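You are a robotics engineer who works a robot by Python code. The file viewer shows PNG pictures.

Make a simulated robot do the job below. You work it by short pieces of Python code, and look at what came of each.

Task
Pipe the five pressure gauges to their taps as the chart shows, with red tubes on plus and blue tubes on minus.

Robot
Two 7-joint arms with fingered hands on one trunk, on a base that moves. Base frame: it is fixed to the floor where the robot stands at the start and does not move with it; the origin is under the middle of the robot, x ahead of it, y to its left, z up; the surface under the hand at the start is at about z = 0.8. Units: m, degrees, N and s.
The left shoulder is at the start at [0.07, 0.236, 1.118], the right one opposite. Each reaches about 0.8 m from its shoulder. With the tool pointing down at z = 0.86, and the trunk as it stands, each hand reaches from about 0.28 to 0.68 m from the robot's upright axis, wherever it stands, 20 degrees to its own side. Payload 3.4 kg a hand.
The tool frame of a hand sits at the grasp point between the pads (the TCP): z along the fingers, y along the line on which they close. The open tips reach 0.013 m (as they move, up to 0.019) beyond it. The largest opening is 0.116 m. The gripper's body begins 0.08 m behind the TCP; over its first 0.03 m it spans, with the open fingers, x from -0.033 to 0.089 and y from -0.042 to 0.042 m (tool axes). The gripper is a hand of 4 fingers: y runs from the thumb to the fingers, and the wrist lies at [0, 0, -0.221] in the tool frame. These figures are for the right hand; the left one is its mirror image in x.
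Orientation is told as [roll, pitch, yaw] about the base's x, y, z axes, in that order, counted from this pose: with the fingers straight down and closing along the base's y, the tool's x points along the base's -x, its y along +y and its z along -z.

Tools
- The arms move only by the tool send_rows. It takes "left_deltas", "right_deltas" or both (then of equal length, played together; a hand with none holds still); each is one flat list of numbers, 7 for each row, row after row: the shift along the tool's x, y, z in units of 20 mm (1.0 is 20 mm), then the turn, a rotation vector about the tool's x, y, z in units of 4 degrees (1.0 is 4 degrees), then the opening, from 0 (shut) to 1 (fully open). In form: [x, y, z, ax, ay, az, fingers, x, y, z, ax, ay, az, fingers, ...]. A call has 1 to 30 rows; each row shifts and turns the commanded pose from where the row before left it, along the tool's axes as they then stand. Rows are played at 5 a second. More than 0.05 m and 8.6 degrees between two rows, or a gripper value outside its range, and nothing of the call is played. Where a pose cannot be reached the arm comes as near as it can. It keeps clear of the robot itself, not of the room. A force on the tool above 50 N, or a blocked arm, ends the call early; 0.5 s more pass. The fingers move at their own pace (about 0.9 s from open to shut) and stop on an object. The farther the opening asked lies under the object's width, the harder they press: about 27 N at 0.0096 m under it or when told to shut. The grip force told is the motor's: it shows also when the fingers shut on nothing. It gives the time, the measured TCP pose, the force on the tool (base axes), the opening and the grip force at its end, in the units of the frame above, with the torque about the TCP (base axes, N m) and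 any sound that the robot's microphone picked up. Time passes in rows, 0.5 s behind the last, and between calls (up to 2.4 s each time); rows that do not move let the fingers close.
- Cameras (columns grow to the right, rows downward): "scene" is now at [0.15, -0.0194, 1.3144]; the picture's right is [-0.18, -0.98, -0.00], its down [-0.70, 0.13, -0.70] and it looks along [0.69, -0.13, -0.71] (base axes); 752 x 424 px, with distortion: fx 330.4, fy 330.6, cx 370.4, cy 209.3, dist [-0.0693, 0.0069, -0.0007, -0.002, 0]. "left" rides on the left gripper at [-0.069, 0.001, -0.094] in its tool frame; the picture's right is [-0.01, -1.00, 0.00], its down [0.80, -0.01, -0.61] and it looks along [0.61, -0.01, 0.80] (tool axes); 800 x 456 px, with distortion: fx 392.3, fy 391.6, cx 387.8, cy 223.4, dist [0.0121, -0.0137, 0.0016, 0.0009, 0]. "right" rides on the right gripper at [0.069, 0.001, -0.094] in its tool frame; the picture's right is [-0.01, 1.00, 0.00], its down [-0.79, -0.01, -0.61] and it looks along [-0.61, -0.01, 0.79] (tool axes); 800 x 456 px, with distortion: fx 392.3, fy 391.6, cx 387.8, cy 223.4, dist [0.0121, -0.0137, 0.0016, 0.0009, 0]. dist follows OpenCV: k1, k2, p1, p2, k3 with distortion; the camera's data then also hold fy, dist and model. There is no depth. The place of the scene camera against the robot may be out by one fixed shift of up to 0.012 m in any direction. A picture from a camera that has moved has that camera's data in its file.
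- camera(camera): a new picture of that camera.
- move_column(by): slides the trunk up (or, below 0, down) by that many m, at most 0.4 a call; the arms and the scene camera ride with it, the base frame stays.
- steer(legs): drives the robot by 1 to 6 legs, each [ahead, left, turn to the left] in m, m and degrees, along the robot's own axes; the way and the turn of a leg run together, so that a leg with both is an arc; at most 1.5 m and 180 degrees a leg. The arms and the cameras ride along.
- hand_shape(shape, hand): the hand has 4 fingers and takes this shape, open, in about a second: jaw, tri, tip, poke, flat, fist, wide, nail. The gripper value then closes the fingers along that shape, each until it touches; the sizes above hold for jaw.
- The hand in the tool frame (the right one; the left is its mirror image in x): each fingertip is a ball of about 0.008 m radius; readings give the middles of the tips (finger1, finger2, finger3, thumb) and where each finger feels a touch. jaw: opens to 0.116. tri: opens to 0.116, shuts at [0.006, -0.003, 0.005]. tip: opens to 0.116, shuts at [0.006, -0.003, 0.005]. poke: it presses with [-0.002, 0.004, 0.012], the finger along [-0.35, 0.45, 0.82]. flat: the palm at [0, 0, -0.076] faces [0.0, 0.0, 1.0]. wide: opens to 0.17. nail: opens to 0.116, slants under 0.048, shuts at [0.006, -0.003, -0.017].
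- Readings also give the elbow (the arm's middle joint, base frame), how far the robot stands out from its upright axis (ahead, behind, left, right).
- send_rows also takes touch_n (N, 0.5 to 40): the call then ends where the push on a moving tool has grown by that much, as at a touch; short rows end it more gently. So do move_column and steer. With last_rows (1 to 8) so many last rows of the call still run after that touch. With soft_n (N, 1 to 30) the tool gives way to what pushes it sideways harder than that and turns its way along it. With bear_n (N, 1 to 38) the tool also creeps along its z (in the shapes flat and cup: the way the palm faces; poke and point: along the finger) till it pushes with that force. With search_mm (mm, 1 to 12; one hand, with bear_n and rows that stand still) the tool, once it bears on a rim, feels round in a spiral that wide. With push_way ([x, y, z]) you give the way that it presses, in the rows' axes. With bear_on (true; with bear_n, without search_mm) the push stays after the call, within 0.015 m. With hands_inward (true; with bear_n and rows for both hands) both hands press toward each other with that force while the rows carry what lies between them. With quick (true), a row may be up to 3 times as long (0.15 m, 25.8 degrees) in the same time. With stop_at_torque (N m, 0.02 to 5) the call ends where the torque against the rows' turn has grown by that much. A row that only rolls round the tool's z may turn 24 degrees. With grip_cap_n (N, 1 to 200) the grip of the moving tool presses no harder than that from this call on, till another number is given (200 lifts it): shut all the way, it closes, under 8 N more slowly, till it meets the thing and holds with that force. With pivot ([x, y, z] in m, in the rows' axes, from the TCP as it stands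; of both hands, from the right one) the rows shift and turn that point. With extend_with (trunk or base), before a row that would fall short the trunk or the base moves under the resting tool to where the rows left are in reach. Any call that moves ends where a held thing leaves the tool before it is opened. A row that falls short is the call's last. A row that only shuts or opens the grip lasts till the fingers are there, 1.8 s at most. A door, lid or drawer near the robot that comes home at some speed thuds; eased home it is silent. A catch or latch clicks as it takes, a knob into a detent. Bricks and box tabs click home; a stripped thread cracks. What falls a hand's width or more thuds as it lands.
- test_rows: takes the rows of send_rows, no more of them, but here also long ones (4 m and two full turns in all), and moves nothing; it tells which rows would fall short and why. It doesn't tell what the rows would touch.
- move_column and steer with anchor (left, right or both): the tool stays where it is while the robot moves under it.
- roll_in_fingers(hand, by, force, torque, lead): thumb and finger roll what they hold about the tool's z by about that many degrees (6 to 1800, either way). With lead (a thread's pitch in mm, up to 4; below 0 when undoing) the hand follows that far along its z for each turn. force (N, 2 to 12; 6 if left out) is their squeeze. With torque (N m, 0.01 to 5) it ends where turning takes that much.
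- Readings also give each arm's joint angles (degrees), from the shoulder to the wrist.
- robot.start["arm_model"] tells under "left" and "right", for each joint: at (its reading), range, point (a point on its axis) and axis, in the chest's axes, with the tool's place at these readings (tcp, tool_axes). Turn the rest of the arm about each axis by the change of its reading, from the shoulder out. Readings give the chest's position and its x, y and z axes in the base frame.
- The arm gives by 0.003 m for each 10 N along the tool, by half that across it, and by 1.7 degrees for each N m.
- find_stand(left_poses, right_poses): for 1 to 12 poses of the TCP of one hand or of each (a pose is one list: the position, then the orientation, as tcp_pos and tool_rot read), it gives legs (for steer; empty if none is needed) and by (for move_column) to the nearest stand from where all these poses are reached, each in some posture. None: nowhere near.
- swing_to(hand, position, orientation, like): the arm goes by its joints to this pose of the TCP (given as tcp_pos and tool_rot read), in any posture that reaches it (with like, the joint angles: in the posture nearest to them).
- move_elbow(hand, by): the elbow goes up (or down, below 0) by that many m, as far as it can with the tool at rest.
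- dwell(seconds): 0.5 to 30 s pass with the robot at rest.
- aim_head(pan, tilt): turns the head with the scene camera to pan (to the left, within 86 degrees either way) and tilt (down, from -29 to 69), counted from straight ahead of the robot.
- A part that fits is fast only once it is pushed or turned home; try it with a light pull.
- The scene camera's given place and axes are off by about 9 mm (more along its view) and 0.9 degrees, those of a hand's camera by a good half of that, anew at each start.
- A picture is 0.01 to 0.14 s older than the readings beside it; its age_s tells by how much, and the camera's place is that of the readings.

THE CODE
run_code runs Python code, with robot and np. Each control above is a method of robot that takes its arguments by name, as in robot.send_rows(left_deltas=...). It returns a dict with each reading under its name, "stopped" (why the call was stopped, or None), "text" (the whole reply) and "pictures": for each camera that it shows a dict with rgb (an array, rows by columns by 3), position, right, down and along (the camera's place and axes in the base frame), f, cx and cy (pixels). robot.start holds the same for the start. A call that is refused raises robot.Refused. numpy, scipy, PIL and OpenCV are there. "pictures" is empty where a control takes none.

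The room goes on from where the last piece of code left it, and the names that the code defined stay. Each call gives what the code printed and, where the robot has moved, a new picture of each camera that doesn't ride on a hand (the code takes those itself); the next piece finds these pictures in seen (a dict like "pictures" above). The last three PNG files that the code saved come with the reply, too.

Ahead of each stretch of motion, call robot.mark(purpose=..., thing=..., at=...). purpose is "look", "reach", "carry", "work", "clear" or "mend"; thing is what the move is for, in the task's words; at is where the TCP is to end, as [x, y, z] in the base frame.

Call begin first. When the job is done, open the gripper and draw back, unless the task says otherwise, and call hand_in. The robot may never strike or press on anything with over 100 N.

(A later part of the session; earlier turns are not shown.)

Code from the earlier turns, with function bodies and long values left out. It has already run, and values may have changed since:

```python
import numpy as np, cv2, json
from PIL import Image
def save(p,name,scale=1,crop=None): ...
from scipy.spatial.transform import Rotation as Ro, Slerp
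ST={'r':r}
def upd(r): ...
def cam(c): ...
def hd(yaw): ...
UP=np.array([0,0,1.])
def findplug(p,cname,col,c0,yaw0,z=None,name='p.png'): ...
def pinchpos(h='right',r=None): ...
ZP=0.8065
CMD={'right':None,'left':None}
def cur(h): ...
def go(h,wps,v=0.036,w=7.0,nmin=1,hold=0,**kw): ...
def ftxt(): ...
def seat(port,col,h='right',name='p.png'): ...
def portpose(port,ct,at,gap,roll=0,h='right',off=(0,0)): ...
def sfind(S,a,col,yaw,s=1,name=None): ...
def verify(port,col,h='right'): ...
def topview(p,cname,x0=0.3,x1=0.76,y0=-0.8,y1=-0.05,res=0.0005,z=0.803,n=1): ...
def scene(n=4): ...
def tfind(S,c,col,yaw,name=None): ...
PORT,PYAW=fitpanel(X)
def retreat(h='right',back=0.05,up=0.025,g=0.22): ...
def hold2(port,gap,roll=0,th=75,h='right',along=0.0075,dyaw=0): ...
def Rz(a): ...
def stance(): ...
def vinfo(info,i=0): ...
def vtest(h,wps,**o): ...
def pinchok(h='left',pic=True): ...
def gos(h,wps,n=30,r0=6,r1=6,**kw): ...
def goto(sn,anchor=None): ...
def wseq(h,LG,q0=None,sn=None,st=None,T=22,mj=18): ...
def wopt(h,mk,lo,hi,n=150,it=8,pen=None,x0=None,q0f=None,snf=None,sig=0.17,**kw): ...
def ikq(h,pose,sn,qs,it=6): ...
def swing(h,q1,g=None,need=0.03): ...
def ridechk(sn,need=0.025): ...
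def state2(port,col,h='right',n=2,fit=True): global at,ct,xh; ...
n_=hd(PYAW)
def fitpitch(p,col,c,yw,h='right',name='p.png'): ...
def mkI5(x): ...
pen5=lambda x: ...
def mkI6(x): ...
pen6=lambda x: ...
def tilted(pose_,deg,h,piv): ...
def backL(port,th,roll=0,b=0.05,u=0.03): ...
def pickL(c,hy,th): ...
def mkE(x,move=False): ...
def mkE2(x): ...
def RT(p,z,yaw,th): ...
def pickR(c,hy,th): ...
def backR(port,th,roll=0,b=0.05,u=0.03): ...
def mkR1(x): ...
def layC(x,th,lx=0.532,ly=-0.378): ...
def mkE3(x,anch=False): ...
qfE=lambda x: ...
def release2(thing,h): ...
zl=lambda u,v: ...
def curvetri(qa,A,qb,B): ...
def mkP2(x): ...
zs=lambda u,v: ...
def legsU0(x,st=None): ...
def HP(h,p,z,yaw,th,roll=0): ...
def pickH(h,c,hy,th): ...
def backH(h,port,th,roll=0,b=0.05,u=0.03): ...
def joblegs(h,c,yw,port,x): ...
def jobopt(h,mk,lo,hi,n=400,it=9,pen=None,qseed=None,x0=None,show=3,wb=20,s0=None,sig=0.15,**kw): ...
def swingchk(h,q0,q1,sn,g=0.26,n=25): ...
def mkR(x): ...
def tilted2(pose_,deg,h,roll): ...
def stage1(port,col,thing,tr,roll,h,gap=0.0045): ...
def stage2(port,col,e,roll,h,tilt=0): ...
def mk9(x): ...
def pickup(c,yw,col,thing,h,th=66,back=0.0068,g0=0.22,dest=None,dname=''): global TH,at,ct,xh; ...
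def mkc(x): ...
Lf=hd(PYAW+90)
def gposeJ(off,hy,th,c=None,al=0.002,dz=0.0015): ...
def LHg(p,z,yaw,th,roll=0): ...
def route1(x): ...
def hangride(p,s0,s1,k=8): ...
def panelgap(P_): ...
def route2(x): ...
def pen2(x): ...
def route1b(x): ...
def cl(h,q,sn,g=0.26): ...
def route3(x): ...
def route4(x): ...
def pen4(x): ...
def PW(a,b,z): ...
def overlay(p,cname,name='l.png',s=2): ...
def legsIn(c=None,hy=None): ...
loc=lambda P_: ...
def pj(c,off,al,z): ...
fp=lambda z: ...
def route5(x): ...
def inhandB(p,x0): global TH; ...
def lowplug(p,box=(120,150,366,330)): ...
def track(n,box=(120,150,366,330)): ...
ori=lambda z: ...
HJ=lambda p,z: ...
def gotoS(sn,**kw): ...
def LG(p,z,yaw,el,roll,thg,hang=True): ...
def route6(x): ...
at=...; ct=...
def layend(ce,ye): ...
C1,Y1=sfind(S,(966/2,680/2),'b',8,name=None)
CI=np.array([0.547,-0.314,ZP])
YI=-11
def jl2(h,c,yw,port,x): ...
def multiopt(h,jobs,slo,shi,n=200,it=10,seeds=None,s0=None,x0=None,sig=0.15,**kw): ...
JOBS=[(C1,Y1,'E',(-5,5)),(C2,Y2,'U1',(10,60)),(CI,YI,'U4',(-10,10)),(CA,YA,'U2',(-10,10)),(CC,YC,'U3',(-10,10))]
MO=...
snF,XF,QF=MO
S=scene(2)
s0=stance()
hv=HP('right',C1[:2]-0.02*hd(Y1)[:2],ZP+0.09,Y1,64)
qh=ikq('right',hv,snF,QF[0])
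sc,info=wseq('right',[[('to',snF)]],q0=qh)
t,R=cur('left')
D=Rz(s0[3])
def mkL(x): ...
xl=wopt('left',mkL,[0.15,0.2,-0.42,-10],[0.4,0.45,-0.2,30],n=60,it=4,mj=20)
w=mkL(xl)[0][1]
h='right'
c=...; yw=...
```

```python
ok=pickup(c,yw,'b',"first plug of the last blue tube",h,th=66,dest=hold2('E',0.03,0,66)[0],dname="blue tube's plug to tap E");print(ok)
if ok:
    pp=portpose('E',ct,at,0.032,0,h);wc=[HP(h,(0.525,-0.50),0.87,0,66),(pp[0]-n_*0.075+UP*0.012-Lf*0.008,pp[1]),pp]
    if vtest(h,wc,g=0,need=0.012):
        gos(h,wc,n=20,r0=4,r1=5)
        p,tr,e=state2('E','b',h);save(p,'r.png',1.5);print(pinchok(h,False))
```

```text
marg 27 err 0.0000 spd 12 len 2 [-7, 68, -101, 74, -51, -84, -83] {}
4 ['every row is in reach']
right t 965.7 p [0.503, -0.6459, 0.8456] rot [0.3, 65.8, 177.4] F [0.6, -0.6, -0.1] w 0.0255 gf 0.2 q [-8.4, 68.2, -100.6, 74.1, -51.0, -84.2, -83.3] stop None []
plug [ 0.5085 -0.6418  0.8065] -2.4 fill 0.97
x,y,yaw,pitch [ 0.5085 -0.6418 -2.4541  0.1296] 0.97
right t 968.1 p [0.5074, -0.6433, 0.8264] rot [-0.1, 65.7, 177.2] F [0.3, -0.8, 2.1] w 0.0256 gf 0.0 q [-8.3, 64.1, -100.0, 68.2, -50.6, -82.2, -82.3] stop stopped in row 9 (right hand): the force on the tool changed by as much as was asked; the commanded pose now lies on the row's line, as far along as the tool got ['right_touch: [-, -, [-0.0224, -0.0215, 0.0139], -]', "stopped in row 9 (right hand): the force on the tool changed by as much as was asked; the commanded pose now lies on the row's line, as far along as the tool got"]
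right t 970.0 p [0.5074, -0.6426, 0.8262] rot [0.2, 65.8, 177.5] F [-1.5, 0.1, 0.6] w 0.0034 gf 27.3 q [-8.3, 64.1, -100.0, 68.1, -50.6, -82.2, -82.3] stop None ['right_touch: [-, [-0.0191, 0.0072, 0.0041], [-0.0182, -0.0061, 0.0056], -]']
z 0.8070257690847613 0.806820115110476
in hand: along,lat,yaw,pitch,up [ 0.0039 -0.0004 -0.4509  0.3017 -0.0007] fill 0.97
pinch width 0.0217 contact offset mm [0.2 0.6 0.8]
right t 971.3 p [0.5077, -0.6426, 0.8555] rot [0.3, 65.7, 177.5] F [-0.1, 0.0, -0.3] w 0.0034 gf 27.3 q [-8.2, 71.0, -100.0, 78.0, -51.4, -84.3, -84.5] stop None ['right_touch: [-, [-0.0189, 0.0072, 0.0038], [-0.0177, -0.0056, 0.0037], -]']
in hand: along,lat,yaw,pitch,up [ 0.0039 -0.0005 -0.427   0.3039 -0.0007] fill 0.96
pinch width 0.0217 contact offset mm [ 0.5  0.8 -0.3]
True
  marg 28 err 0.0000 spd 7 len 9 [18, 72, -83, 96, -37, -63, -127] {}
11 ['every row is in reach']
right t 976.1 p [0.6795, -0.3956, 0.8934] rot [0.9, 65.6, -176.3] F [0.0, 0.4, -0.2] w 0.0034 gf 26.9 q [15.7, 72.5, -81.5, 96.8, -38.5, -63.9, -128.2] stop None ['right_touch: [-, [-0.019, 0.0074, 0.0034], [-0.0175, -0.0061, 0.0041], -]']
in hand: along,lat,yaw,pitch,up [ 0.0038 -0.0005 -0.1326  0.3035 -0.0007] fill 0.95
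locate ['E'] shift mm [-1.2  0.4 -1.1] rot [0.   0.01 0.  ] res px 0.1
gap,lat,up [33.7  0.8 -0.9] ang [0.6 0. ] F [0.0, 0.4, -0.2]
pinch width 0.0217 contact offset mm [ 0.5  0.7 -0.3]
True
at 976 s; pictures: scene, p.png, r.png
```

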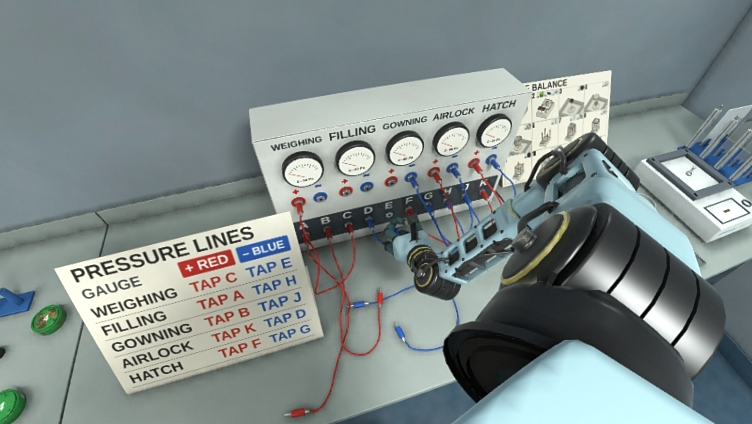

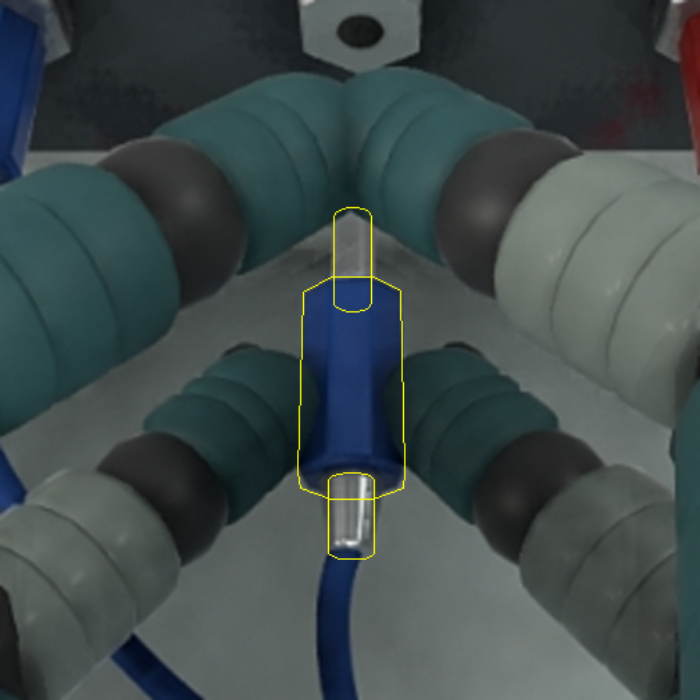

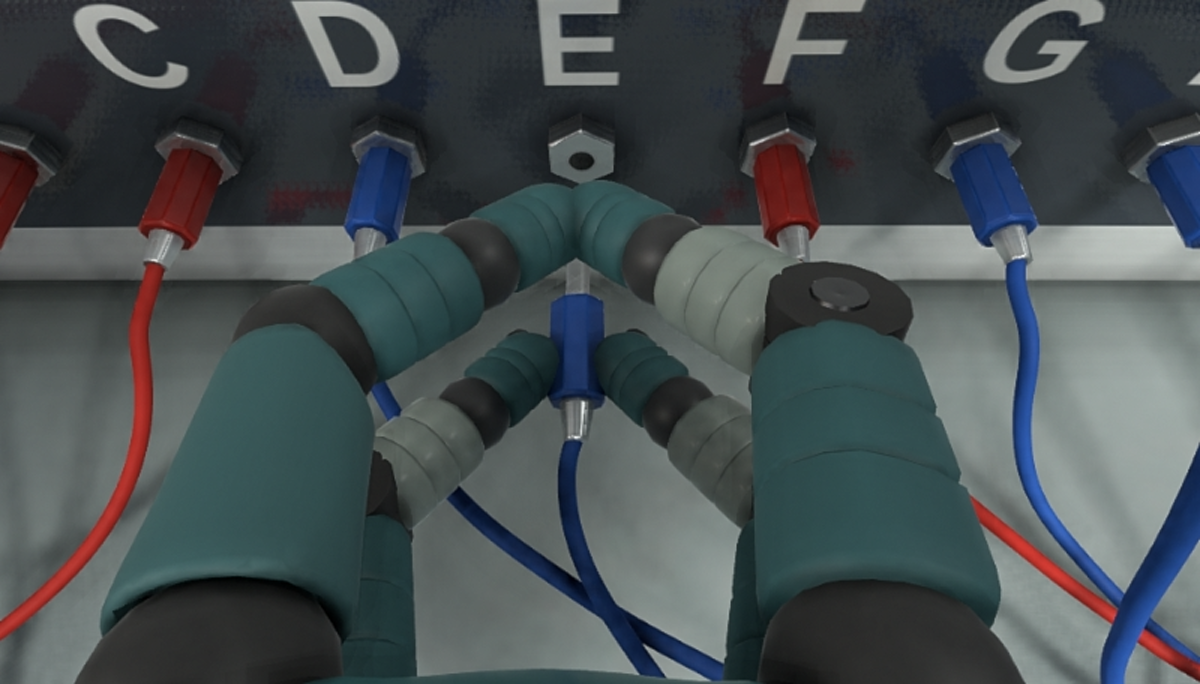

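```python
def insert(port,col,thing,tr,roll,h,tilt):
    e=stage1(port,col,thing,tr,roll,h)
    if e is None: return False
    if e[0]>-5.5:
        t,R=cur(h);go(h,[(t+n_*0.004-0.4*(e[1]*Lf+e[2]*UP)/1000,R)],v=0.0028,touch_n=6);p,tr,e=state2(port,col,h)
        if e[0]>-5.3: print('NOT SINKING');save(p,'z.png',5,(320,120,450,300));return False
    return stage2(port,col,e,roll,h,tilt=tilt)
ok=insert('E','b',"blue tube's plug into tap E",tr,0,h,5)
```

```text
right t 977.4 p [0.7089, -0.3936, 0.8931] rot [-0.4, 65.4, -178.0] F [-0.7, 0.1, -0.7] w 0.0034 gf 26.6 q [18.0, 71.4, -80.0, 92.2, -36.9, -58.9, -128.6] stop None ['right_touch: [-, [-0.019, 0.0067, 0.0039], [-0.0185, -0.0057, 0.0044], -]']
in hand: along,lat,yaw,pitch,up [ 0.0038 -0.0006  0.06    0.3018 -0.0007] fill 0.95
no holes seen
gap,lat,up [ 2.8 -1.5 -1.1] ang [ 0.1 -0.3] F [-0.7, 0.1, -0.7]
right t 978.8 p [0.7145, -0.3956, 0.894] rot [-0.4, 65.4, -178.0] F [-1.9, -1.1, 0.7] w 0.0034 gf 27.1 q [18.6, 71.1, -79.6, 91.3, -36.4, -57.8, -129.0] stop None ['right_touch: [-, [-0.0192, 0.0065, 0.0031], [-0.0184, -0.0054, 0.0037], -]']
in hand: along,lat,yaw,pitch,up [ 0.0038 -0.0006 -0.2606  0.3109 -0.0007] fill 0.96
no holes seen
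gap,lat,up [-3.   0.3 -1.2] ang [-0.2 -0.3] F [-1.9, -1.1, 0.7]
right t 979.5 p [0.7156, -0.3937, 0.8956] rot [-0.3, 65.3, -178.0] F [-3.8, -1.5, 0.9] w 0.0034 gf 27.0 q [18.8, 71.2, -79.5, 91.2, -36.2, -57.4, -129.3] stop None ['right_touch: [-, [-0.0197, 0.0073, 0.004], [-0.0172, -0.0058, 0.004], -]']
in hand: along,lat,yaw,pitch,up [ 0.0036 -0.0005 -0.7596  0.3169 -0.0007] fill 0.96
no holes seen
gap,lat,up [-4.3  0.8  1.4] ang [-0.6 -0.3] F [-3.8, -1.5, 0.9]
NOT SINKING
at 980 s; pictures: scene, r.png, p.png, z.png
```

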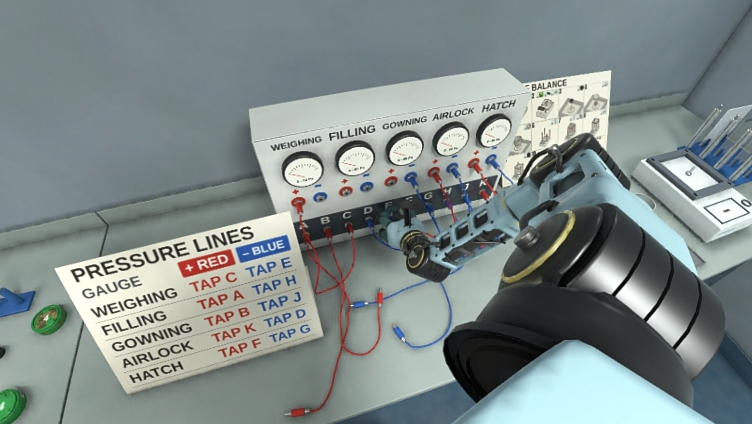

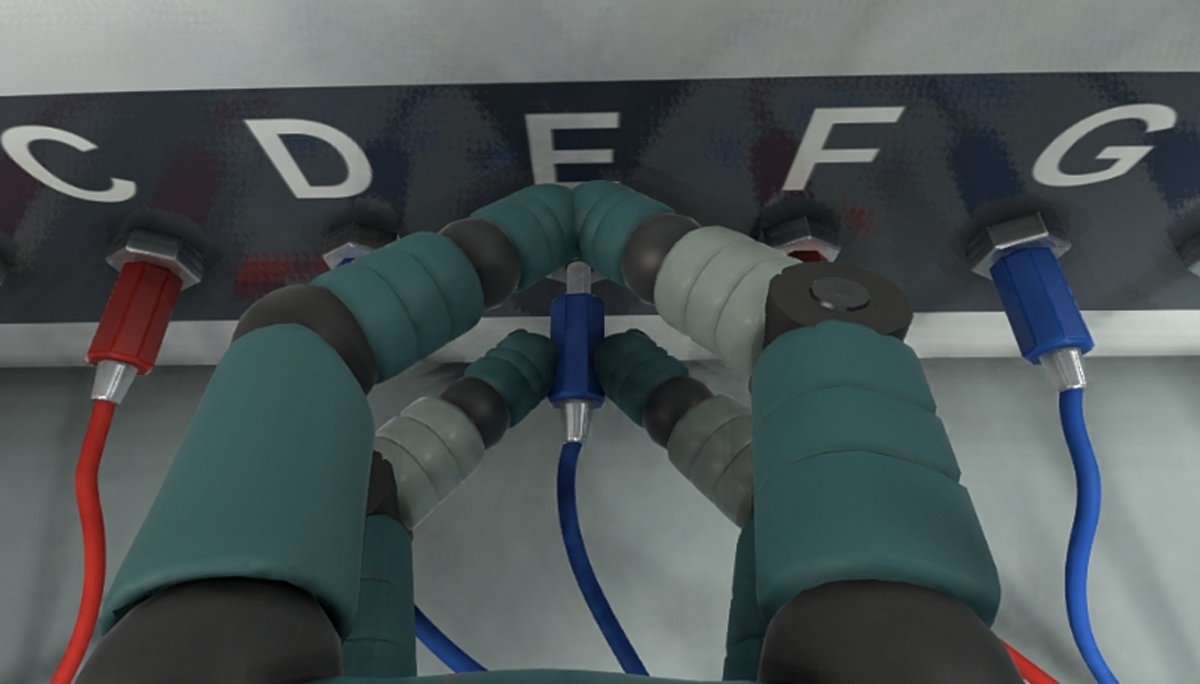

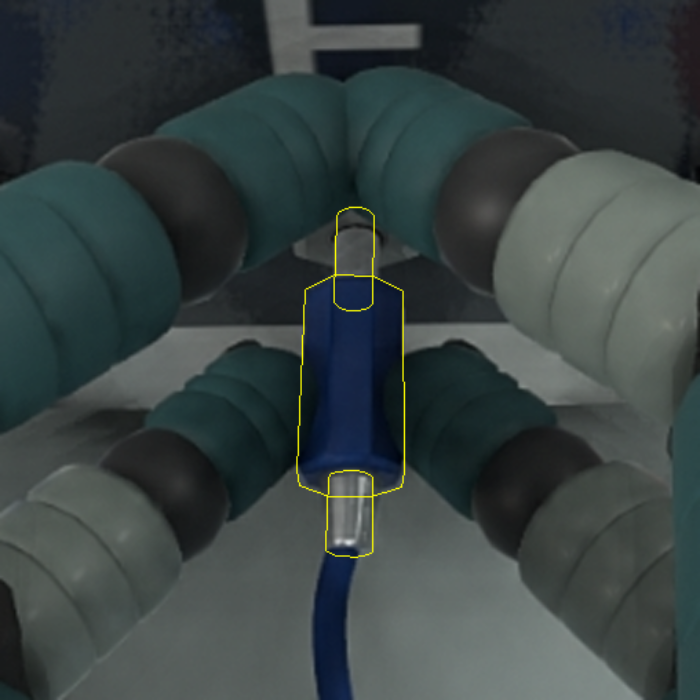

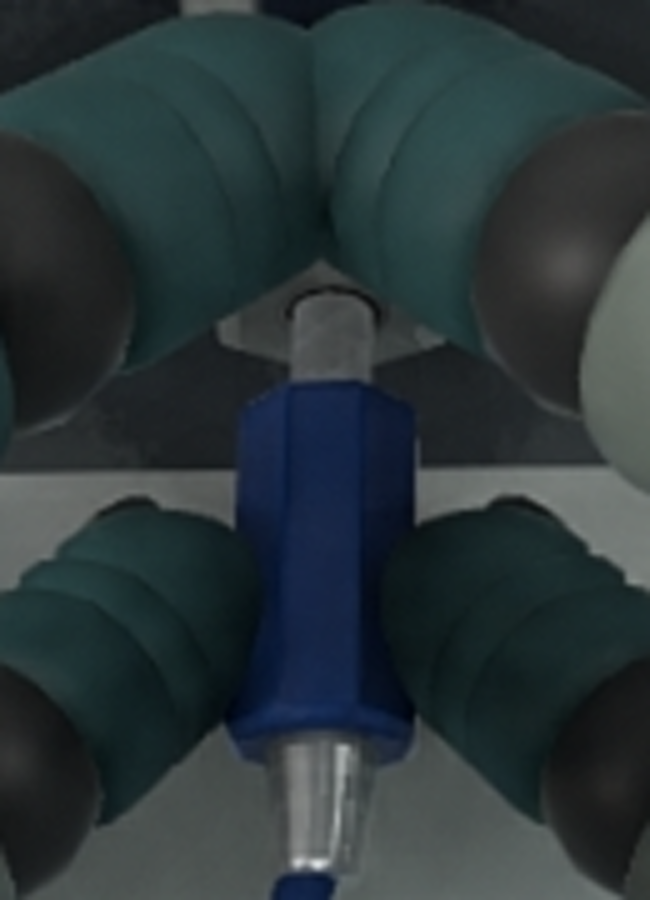

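```python
t,R=cur(h);CMD[h]=(t,R)
def stage2(port,col,e,roll,h,tilt=0):
    n=hd(PYAW);t,R=cur(h);F=np.array(ST['r'][h+'_contact_force']);F0=max(0,-F@n);d=0.0133+e[0]/1000+0.008;side=np.clip((F@Lf)*0.0003,-0.0006,0.0006)*Lf
    p1=tilted2((t+n*0.0035+side,R),tilt,h,roll);w=[p1,(p1[0]+n*(d-0.0035),p1[1])]
    go(h,w,v=0.0032,touch_n=float(max(14,23-F0)));snap=any('snap' in l for l in ftxt());print(ftxt());p,g=seat(port,col,h)
    if not snap or g>2: print('NOT SEATED');return False
    return verify(port,col,h)
ok=stage2('E','b',np.array([-4.3,0,0]),0,h,tilt=6)
```

```text
right t 981.3 p [0.7247, -0.3957, 0.8947] rot [-0.2, 70.6, -177.7] F [-14.5, -2.1, -0.1] w 0.0035 gf 27.3 q [20.7, 67.7, -82.6, 85.7, -41.1, -60.9, -124.9] stop None ['right_touch: [-, [-0.0191, 0.0068, 0.0034], [-0.0188, -0.0064, 0.0038], -]']
['heard: snap']
no holes seen
body to nut mm -1.9 fill 0.96 F [-14.5, -2.1, -0.1] T [-0.03, 0.3, 0.0]
right t 982.5 p [0.7225, -0.3946, 0.8947] rot [-0.4, 71.0, -177.9] F [-1.4, -0.4, 1.3] w 0.0035 gf 26.9 q [20.2, 67.8, -82.7, 86.3, -41.7, -62.3, -124.5] stop None ['right_touch: [-, [-0.02, 0.0085, 0.0045], [-0.0185, -0.0054, 0.0037], -]']
[]
no holes seen
body to nut mm -2.5 fill 0.96 F [-1.4, -0.4, 1.3] T [-0.01, 0.04, 0.0]
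right t 983.2 p [0.7233, -0.395, 0.8947] rot [-0.6, 71.3, -178.2] F [6.3, 0.7, -0.9] w 0.0034 gf 26.9 q [19.9, 68.0, -82.7, 86.7, -41.9, -62.8, -124.3] stop None ['right_touch: [-, [-0.02, 0.0071, 0.0035], [-0.0172, -0.006, 0.0056], -]']
[]
no holes seen
body to nut mm -1.5 fill 0.96 F [6.3, 0.7, -0.9] T [0.0, -0.08, 0.04]
OK E
at 983 s; pictures: scene, p.png
```

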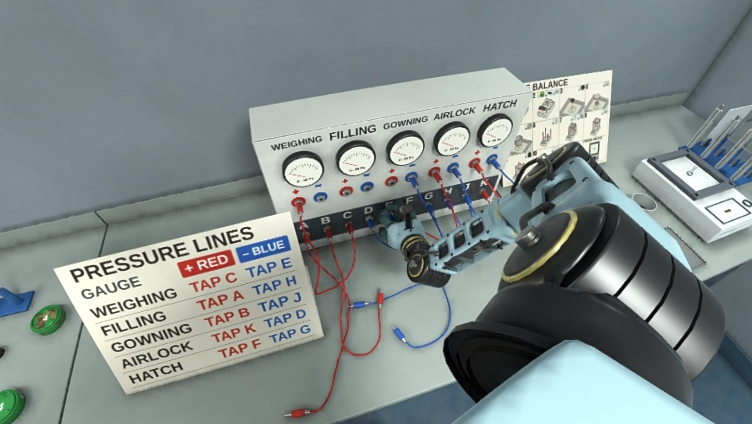

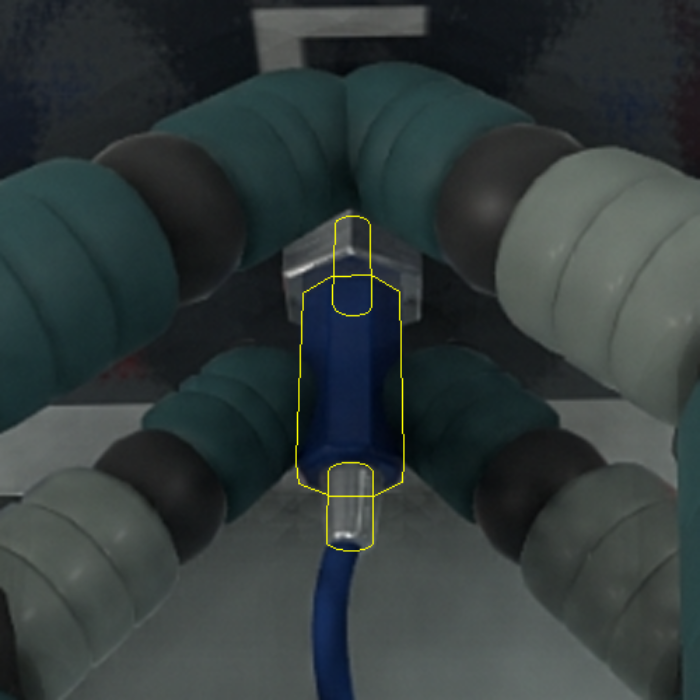

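```python
S=scene(6);C2,Y2=sfind(S,(399,334),'b',20,name='p.png');Image.fromarray(topview(S,'scene',0.3,0.8,-0.75,0.0,0.0006)).save('t.png')
def mkjob(c,yw,port,ret):
    def mk(x):
        hov,L=jl2(h,c,yw,port,x[:7]);return [('elbow',x[7])]*0+[('rows',ret+[hov],{'g':0.24,'skip':('panel','gauges')})]+L
    return mk
t,R=cur(h);ret=[w[:2] for w in retreat(h,0.05,0.028)]+[(t-n_*0.13+UP*0.045,R)]
mk=mkjob(C2,Y2,'U1',ret)
xj=wopt(h,mk,[65,15,0.1,0.1,0.5,0.2,0,0],[68,45,0.9,1,1,1,1,1],n=80,it=5,mj=20,T=14)
```

```text
plug [ 0.4551 -0.3331  0.8065] 21.6 fill 0.9
score -1.7 x [66.323, 38.186, 0.676, 0.537, 0.5, 0.628, 0.442, 0.621]
  marg 25 err 0.0000 spd 9 len 8 [3, 65, -97, 112, -62, -85, -133] {}
  marg 29 err 0.0000 spd 12 len 1 [2, 53, -97, 93, -63, -84, -126] {'table': 0.027}
  marg 24 err 0.0000 spd 11 len 8 [23, 72, -75, 116, -37, -66, -110] {'gauges': 0.032, 'chart': 0.034}
  marg 28 err 0.0000 spd 6 len 1 [26, 69, -73, 108, -35, -62, -110] {'chart': 0.034}
  marg 24 err 0.0000 spd 8 len 1 [23, 75, -74, 119, -37, -68, -109] {}
at 983 s; pictures: p.png, t.png
```

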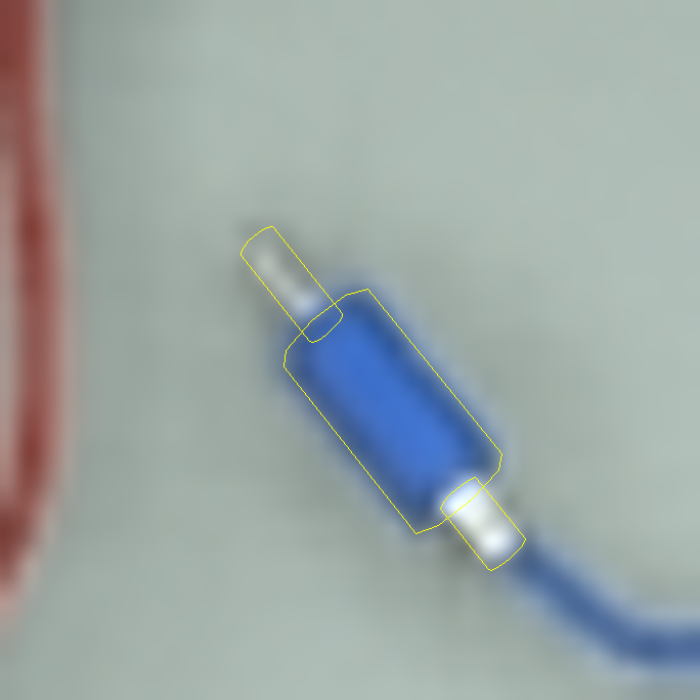

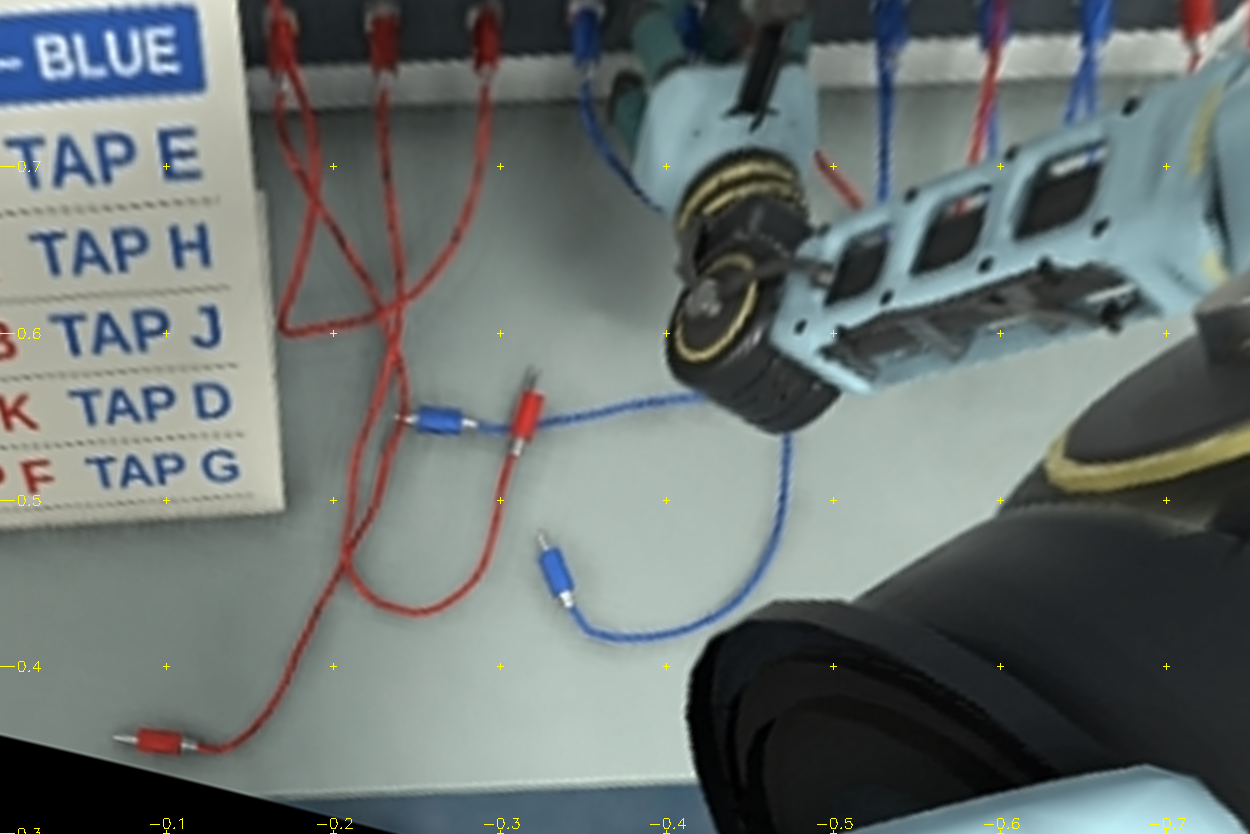

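```python
def nextpick(relname,c,yw,col,thing,ret_extra,th=66,b=0.05,u=0.028):
    release2(relname,h);t,R=cur(h);w=retreat(h,b,u)+[(t+d,R,0.26) for d in ret_extra]
    hv=HP(h,c[:2]-0.018*hd(yw)[:2],ZP+0.075,yw,th-2);w.append((*hv,0.24))
    robot.mark(purpose="reach",thing=thing,at=[float(v) for v in hv[0]])
    if not vtest(h,[x[:2] for x in w],skip=('panel','gauges'),need=0.01): return None
    go(h,w,v=0.026)
    p=cam(h);c,yw=findplug(p,h,col,c,yw);save(p,'r.png',1.5);x=fitpitch(p,col,c,yw,h,name=None);return c,yw,x
res=nextpick("blue tube's plug in tap E",C2,Y2,'b',"free plug of the blue tube from tap E",[-n_*0.13+UP*0.045])
```

```text
right t 986.0 p [0.7201, -0.394, 0.8935] rot [-0.5, 71.3, -178.2] F [0.0, 0.1, 0.0] w 0.0263 gf 0.0 q [19.7, 67.7, -82.7, 86.7, -41.9, -63.1, -124.4] stop None []
  marg 24 err 0.0000 spd 9 len 8 [2, 67, -98, 116, -63, -87, -134] {}
10 ['every row is in reach']
right t 989.1 p [0.4415, -0.3412, 0.9018] rot [0.2, 63.7, -158.3] F [0.0, 0.2, 0.1] w 0.028 gf 0.0 q [0.5, 68.0, -96.2, 116.4, -64.3, -86.7, -134.9] stop None []
plug [ 0.4573 -0.3325  0.8065] 21.9 fill 0.98
x,y,yaw,pitch [ 0.4573 -0.3325 21.8328  1.9477] 0.98
at 989 s; pictures: scene, p.png, r.png
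```

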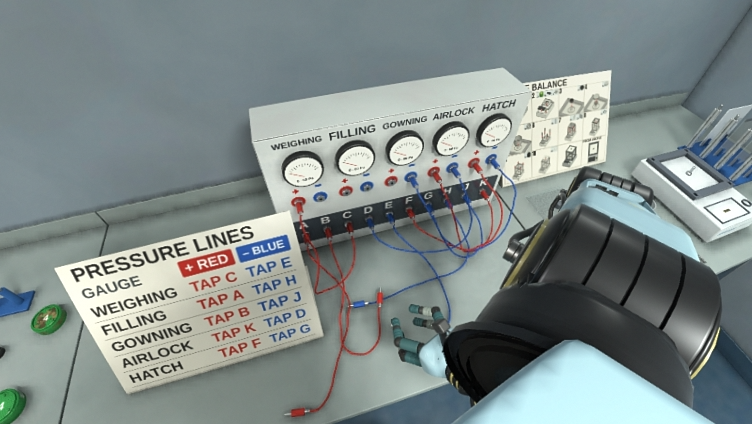

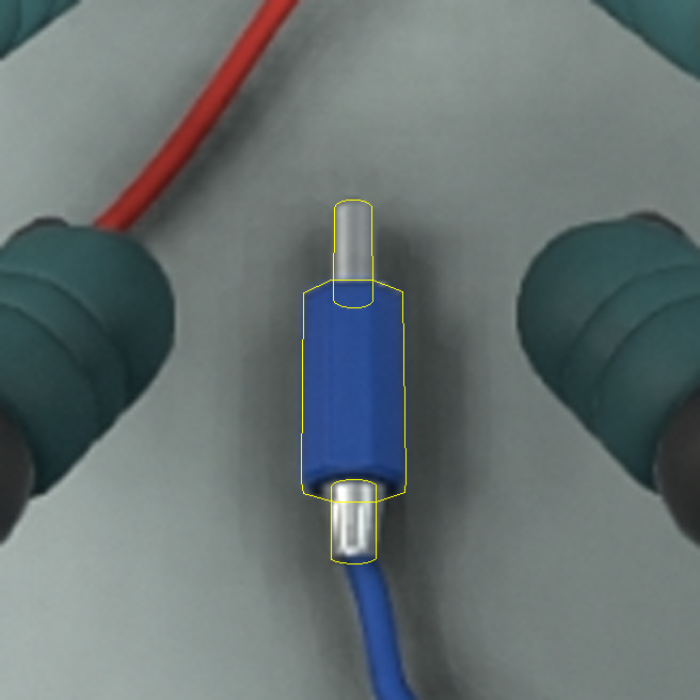

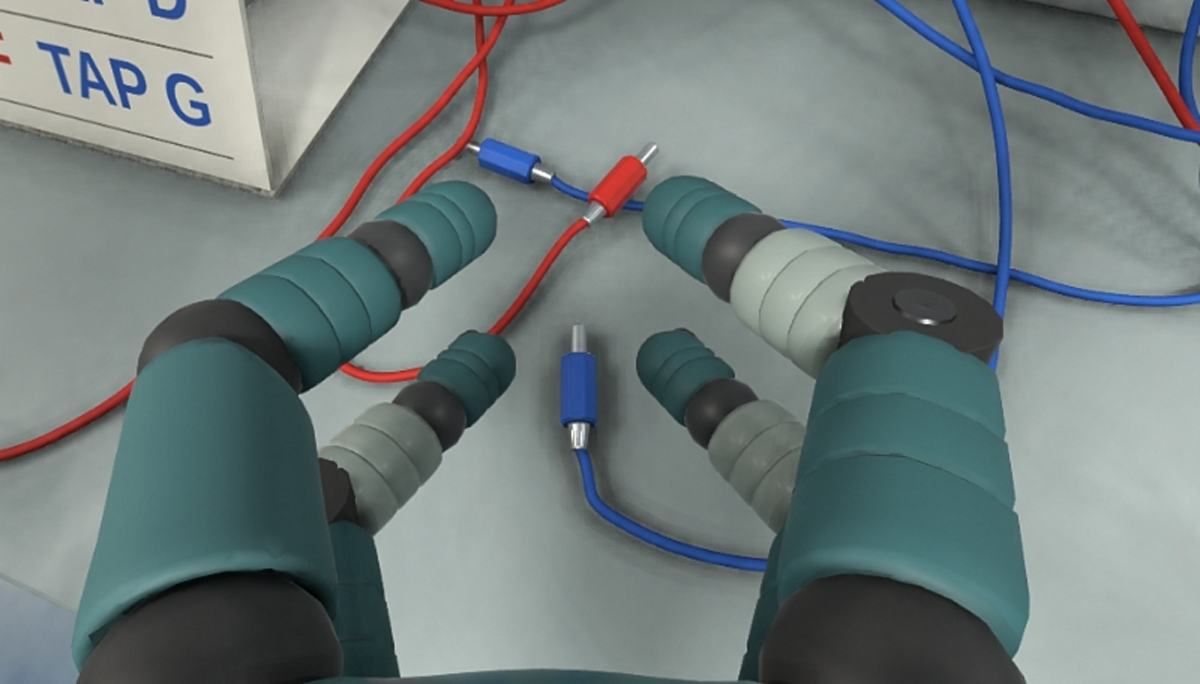

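```python
c,yw,_=res
ok=pickup(c,yw,'b',"free plug of the blue tube from tap E",h,th=66,back=0.007,dest=hold2('U1',0.03,30,66)[0],dname="blue tube's plug to WEIGHING minus");print(ok)
if ok:
    ROLL=32;pp=portpose('U1',ct,at,0.034,ROLL,h)
    wc=[HP(h,(0.50,-0.35),0.96,15,66,8),HP(h,(0.575,-0.32),1.035,8,66,20),(pp[0]-n_*0.03+UP*0.02-Lf*0.025,pp[1]),pp]
    if vtest(h,wc,g=0,need=0.015):
        gos(h,wc,n=22,r0=4,r1=5)
        p,tr,e=state2('U1','b',h);save(p,'r.png',1.5);print(pinchok(h,False))
```

```text
marg 29 err 0.0000 spd 11 len 1 [1, 58, -94, 99, -64, -83, -129] {}
2 ['every row is in reach']
right t 990.4 p [0.4525, -0.3352, 0.8479] rot [0.2, 65.7, -157.9] F [0.8, -0.1, -0.7] w 0.0263 gf 0.1 q [2.7, 58.2, -96.9, 100.4, -63.9, -84.9, -129.3] stop None []
plug [ 0.4576 -0.3337  0.8065] 21.9 fill 0.97
x,y,yaw,pitch [ 0.4576 -0.3337 21.9032  0.1796] 0.97
right t 992.8 p [0.4539, -0.3354, 0.8277] rot [0.2, 65.8, -157.5] F [-0.6, -1.1, 2.1] w 0.0268 gf 0.1 q [2.4, 55.0, -96.6, 94.2, -64.3, -83.3, -126.8] stop stopped in row 10 (right hand): the force on the tool changed by as much as was asked; the commanded pose now lies on the row's line, as far along as the tool got ['right_touch: [-, [-0.0228, 0.0229, 0.0138], [-0.0233, -0.0235, 0.0144], -]', "stopped in row 10 (right hand): the force on the tool changed by as much as was asked; the commanded pose now lies on the row's line, as far along as the tool got"]
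right t 995.0 p [0.4552, -0.3364, 0.8267] rot [0.4, 65.7, -157.4] F [0.0, 0.3, 0.3] w 0.0033 gf 27.4 q [2.5, 55.1, -96.6, 94.2, -64.2, -83.1, -126.8] stop None ['right_touch: [-, [-0.0188, 0.0074, 0.005], [-0.019, -0.0066, 0.0036], -]']
z 0.808320115110476 0.8073258160924742
in hand: along,lat,yaw,pitch,up [ 0.0062 -0.001   1.7233  0.3021 -0.0007] fill 0.98
pinch width 0.0224 contact offset mm [ 0.  -0.9  0.3]
right t 996.3 p [0.4564, -0.334, 0.8556] rot [0.4, 65.7, -157.4] F [0.2, 0.1, 0.6] w 0.0033 gf 27.2 q [2.7, 60.0, -96.3, 102.4, -64.2, -84.1, -130.1] stop None ['right_touch: [-, [-0.019, 0.0072, 0.0038], [-0.019, -0.0057, 0.0039], -]']
in hand: along,lat,yaw,pitch,up [ 0.0062 -0.001   2.0219  0.304  -0.0007] fill 0.97
pinch width 0.0224 contact offset mm [-0.1 -0.6 -0.1]
True
  marg 2 err 0.0000 spd 8 len 10 [25, 71, -74, 118, -29, -67, -120] {'gauges': 0.033, 'chart': 0.029}
12 ['every row is in reach']
right t 1001.2 p [0.6711, -0.24, 1.0055] rot [-55.3, 50.2, 131.7] F [-0.5, 0.5, -0.1] w 0.0033 gf 27.2 q [26.1, 72.3, -75.2, 118.5, -29.2, -68.5, -120.7] stop None ['right_touch: [-, [-0.0184, 0.0069, 0.0033], [-0.0194, -0.0064, 0.0041], -]']
in hand: along,lat,yaw,pitch,up [ 0.0063 -0.0015  2.5138  0.3045 -0.0007] fill 0.95
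locate ['U1', 'U2'] shift mm [-1.7  1.7 -1.1] rot [ 0.03  0.01 -0.01] res px 0.2
gap,lat,up [32.3 -1.  -1.3] ang [-0.2  0.5] F [-0.5, 0.5, -0.1]
pinch width 0.0224 contact offset mm [ 0.  -1.  -0.3]
True
at 1001 s; pictures: scene, p.png, r.png
```

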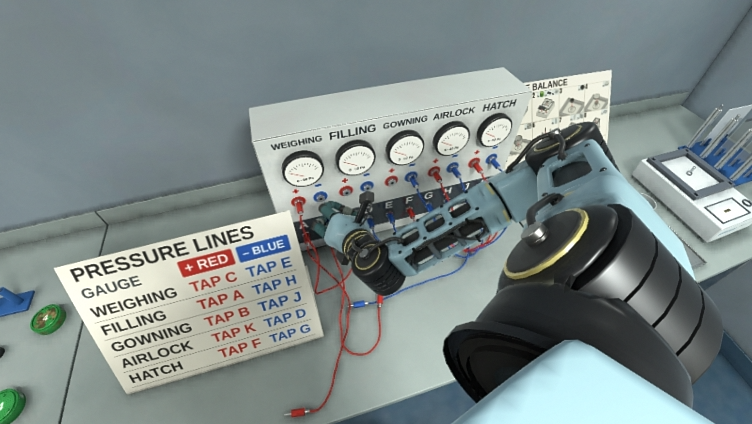

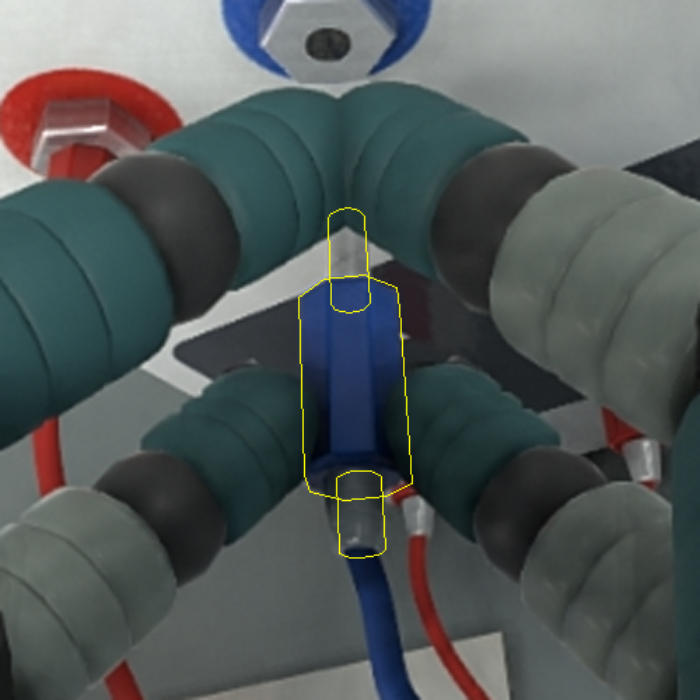

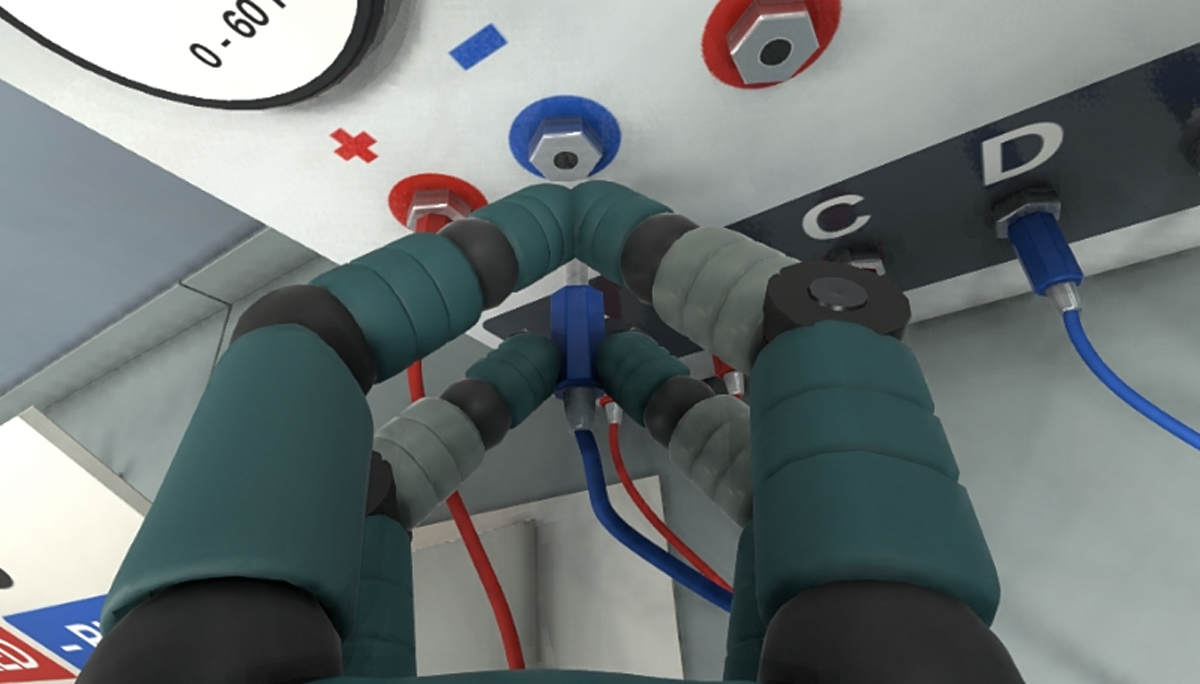

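```python
def insert(port,col,thing,tr,roll,h,tilt):
    e=stage1(port,col,thing,tr,roll,h)
    if e is None: return False
    if e[0]>-5.0:
        e0=e[0];t,R=cur(h);go(h,[(t+n_*0.004-0.3*(e[1]*Lf+e[2]*UP)/1000,R)],v=0.0028,touch_n=6);p,tr,e=state2(port,col,h)
        if e[0]>-4.2: print('NOT SINKING');save(p,'z.png',5,(320,120,450,300));return False
    return stage2(port,col,e,roll,h,tilt=tilt)
ok=insert('U1','b',"blue tube's plug into WEIGHING minus",tr,ROLL,h,3)
```

```text
right t 1002.4 p [0.7002, -0.2381, 1.0059] rot [-54.8, 49.7, 132.1] F [-0.5, -0.4, -0.5] w 0.0033 gf 27.3 q [28.2, 71.8, -73.6, 114.2, -26.2, -63.5, -121.8] stop None ['right_touch: [-, [-0.019, 0.0069, 0.0045], [-0.0187, -0.0058, 0.0039], -]']
in hand: along,lat,yaw,pitch,up [ 0.0062 -0.001   1.4013  0.3006 -0.0007] fill 0.94
locate ['U2'] shift mm [-1.3 -0.5 -1.2] rot [ 0.01  0.01 -0.01] res px 0.05
gap,lat,up [ 3.1 -1.1 -2.2] ang [-0.9 -0.6] F [-0.5, -0.4, -0.5]
right t 1002.9 p [0.7, -0.2374, 1.0077] rot [-54.8, 49.7, 132.1] F [-0.7, 0.2, -0.3] w 0.0033 gf 27.2 q [28.3, 71.8, -73.5, 114.4, -25.9, -63.6, -122.0] stop None ['right_touch: [-, [-0.019, 0.0069, 0.0044], [-0.0184, -0.0063, 0.0036], -]']
in hand: along,lat,yaw,pitch,up [ 0.0062 -0.0011  1.4655  0.2967 -0.0007] fill 0.94
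locate ['U2'] shift mm [-1.5  1.  -1.1] rot [ 0.01  0.01 -0.01] res px 0.1
gap,lat,up [ 2.6  0.2 -1.3] ang [-0.9 -0.6] F [-0.7, 0.2, -0.3]
right t 1004.1 p [0.7065, -0.2365, 1.0078] rot [-54.6, 49.8, 132.3] F [-3.5, -0.3, -0.7] w 0.0033 gf 27.1 q [28.9, 71.8, -73.1, 113.3, -25.2, -62.3, -122.4] stop None ['right_touch: [-, [-0.0189, 0.0073, 0.0038], [-0.0192, -0.0061, 0.004], -]']
in hand: along,lat,yaw,pitch,up [ 0.006  -0.0011  1.0574  0.2908 -0.0007] fill 0.93
locate ['U2', 'U3'] shift mm [-1.3 -0.4 -1.2] rot [ 0.02  0.01 -0.03] res px 0.1
gap,lat,up [-3.  -0.6  0.4] ang [-1.2 -0.8] F [-3.5, -0.3, -0.7]
right t 1005.0 p [0.7106, -0.238, 1.008] rot [-54.6, 49.7, 132.3] F [-4.0, -0.7, 0.5] w 0.0033 gf 26.9 q [29.1, 71.6, -73.0, 112.6, -25.0, -61.7, -122.5] stop None ['right_touch: [-, [-0.0192, 0.0073, 0.0036], [-0.0188, -0.0063, 0.0036], -]']
in hand: along,lat,yaw,pitch,up [ 0.006  -0.001   0.8059  0.287  -0.0007] fill 0.92
locate ['U2', 'U3'] shift mm [-1.2  1.2 -1.7] rot [ 0.02  0.01 -0.01] res px 0.05
gap,lat,up [-6.6 -0.4 -0. ] ang [-1.5 -1. ] F [-4.0, -0.7, 0.5]
right t 1006.5 p [0.7172, -0.2378, 1.0086] rot [-57.4, 50.8, 128.9] F [-14.3, -3.2, -1.7] w 0.0036 gf 27.3 q [29.1, 69.5, -72.8, 109.8, -27.0, -62.7, -121.5] stop None ['right_touch: [-, [-0.0188, 0.0087, 0.0042], [-0.0194, -0.0049, 0.004], -]']
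['heard: snap']
body to nut mm -0.4 fill 0.93 F [-14.3, -3.2, -1.7] T [-0.1, 0.25, 0.15]
right t 1007.7 p [0.7166, -0.2378, 1.0072] rot [-58.0, 51.2, 128.1] F [-1.3, -0.7, 0.4] w 0.0035 gf 26.9 q [28.6, 69.5, -72.9, 110.6, -27.9, -64.1, -121.1] stop None ['right_touch: [-, [-0.019, 0.0063, 0.0042], [-0.0191, -0.0054, 0.0041], -]']
[]
body to nut mm -0.2 fill 0.93 F [-1.3, -0.7, 0.4] T [0.01, 0.01, 0.02]
right t 1008.4 p [0.7148, -0.2379, 1.0073] rot [-58.5, 51.2, 127.7] F [5.1, -0.5, 0.3] w 0.0032 gf 27.0 q [28.3, 69.5, -73.0, 110.9, -28.5, -64.7, -120.8] stop None ['right_touch: [-, [-0.0191, 0.0065, 0.0045], [-0.0193, -0.0056, 0.0034], -]']
[]
body to nut mm 0.2 fill 0.93 F [5.1, -0.5, 0.3] T [0.0, -0.1, -0.04]
OK U1
at 1008 s; pictures: scene, r.png, p.png
```

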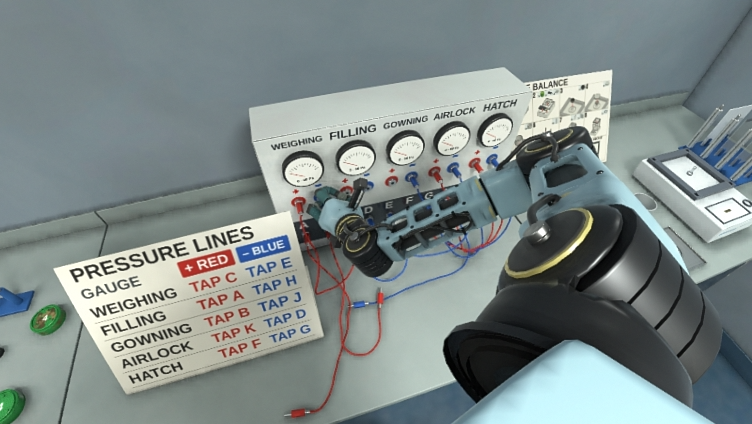

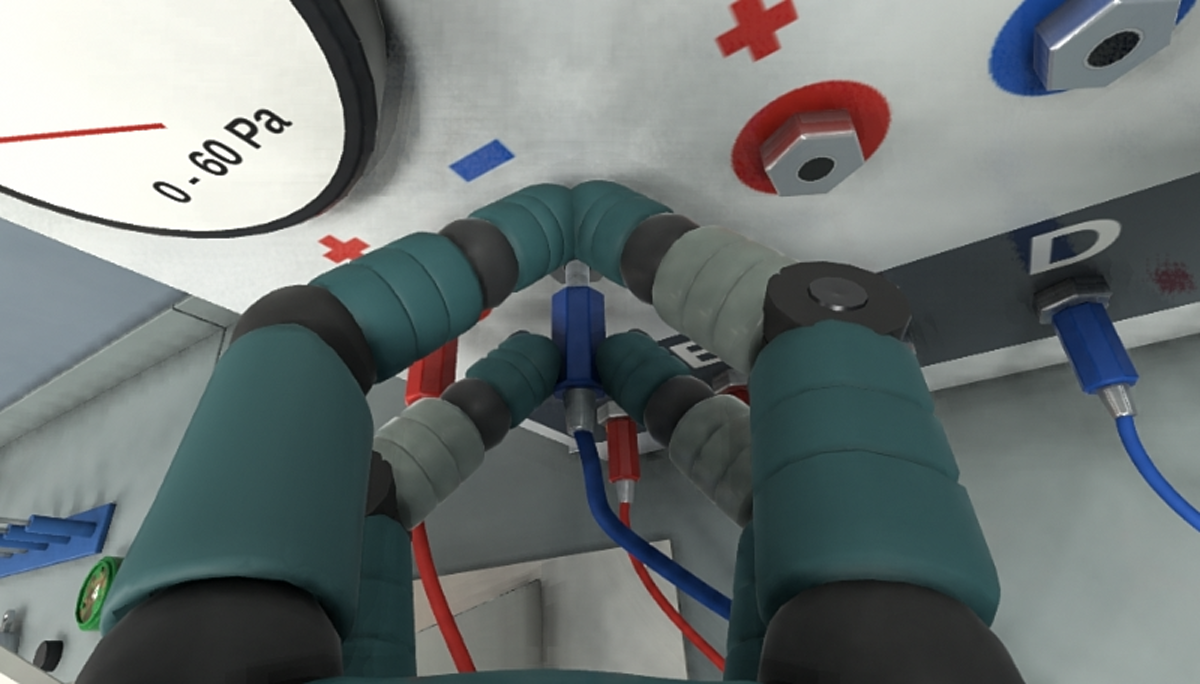

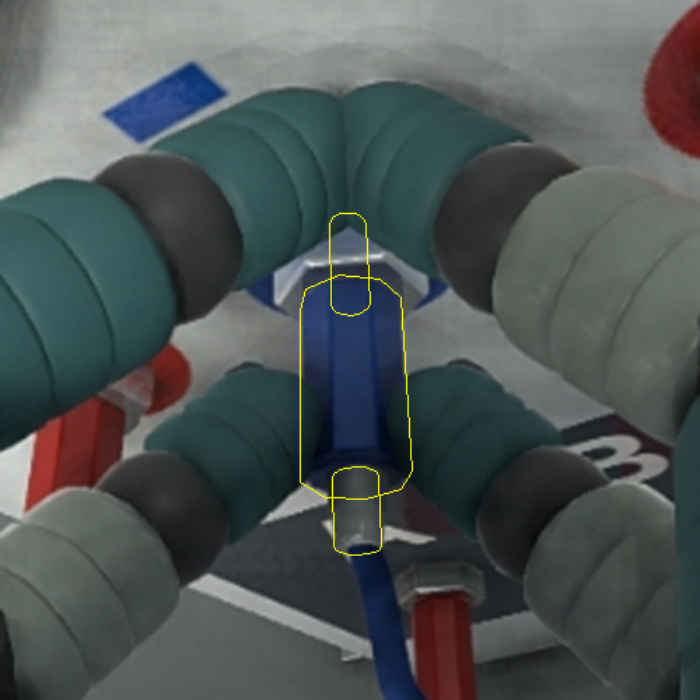

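```python
S=scene(6);ci,yi=tfind(S,CI,'r',YI,name=None)
t,R=cur(h);ret=[w[:2] for w in retreat(h,0.05,0.03)]
def mk(x):
    hov,L=jl2(h,CI,YI,'U4',x[:7]);hv=HP(h,CI[:2]-0.03*hd(YI)[:2],ZP+0.075,YI,64)
    return [('rows',ret+[HP(h,x[7:9],x[9],x[10],x[11],x[12]),hv],{'g':0.24,'skip':('panel','gauges')}),('rows',[hov],{'g':0.24})]+L
xj=wopt(h,mk,[65,-10,0.1,0.1,0.5,0.2,0,0.54,-0.36,0.97,-20,55,0],[68,10,0.9,1,1,1,1,0.58,-0.28,1.03,15,80,35],n=100,it=6,mj=20,T=14)
```

```text
plug [ 0.5472 -0.315   0.8065] -14.7 fill 1.0
score -16.3 x [65.043, 7.296, 0.737, 0.186, 0.606, 0.812, 0.096, 0.546, -0.351, 0.98, 15.0, 77.947, 30.218]
  marg 12 err 0.0000 spd 10 len 11 [11, 52, -83, 111, -31, -102, -139] {'chart': 0.03}
  marg 12 err 0.0000 spd 7 len 0 [12, 53, -82, 108, -29, -97, -138] {}
  marg 18 err 0.0000 spd 12 len 1 [11, 44, -83, 90, -32, -92, -132] {'table': 0.029}
  marg 18 err 0.0000 spd 10 len 7 [19, 94, -79, 120, -33, -62, -124] {'gauges': 0.03}
  marg 23 err 0.0000 spd 6 len 1 [21, 90, -76, 113, -32, -57, -126] {}
  marg 19 err 0.0000 spd 8 len 1 [19, 98, -79, 124, -33, -63, -124] {}
at 1008 s; pictures: none, as the robot has not moved
```

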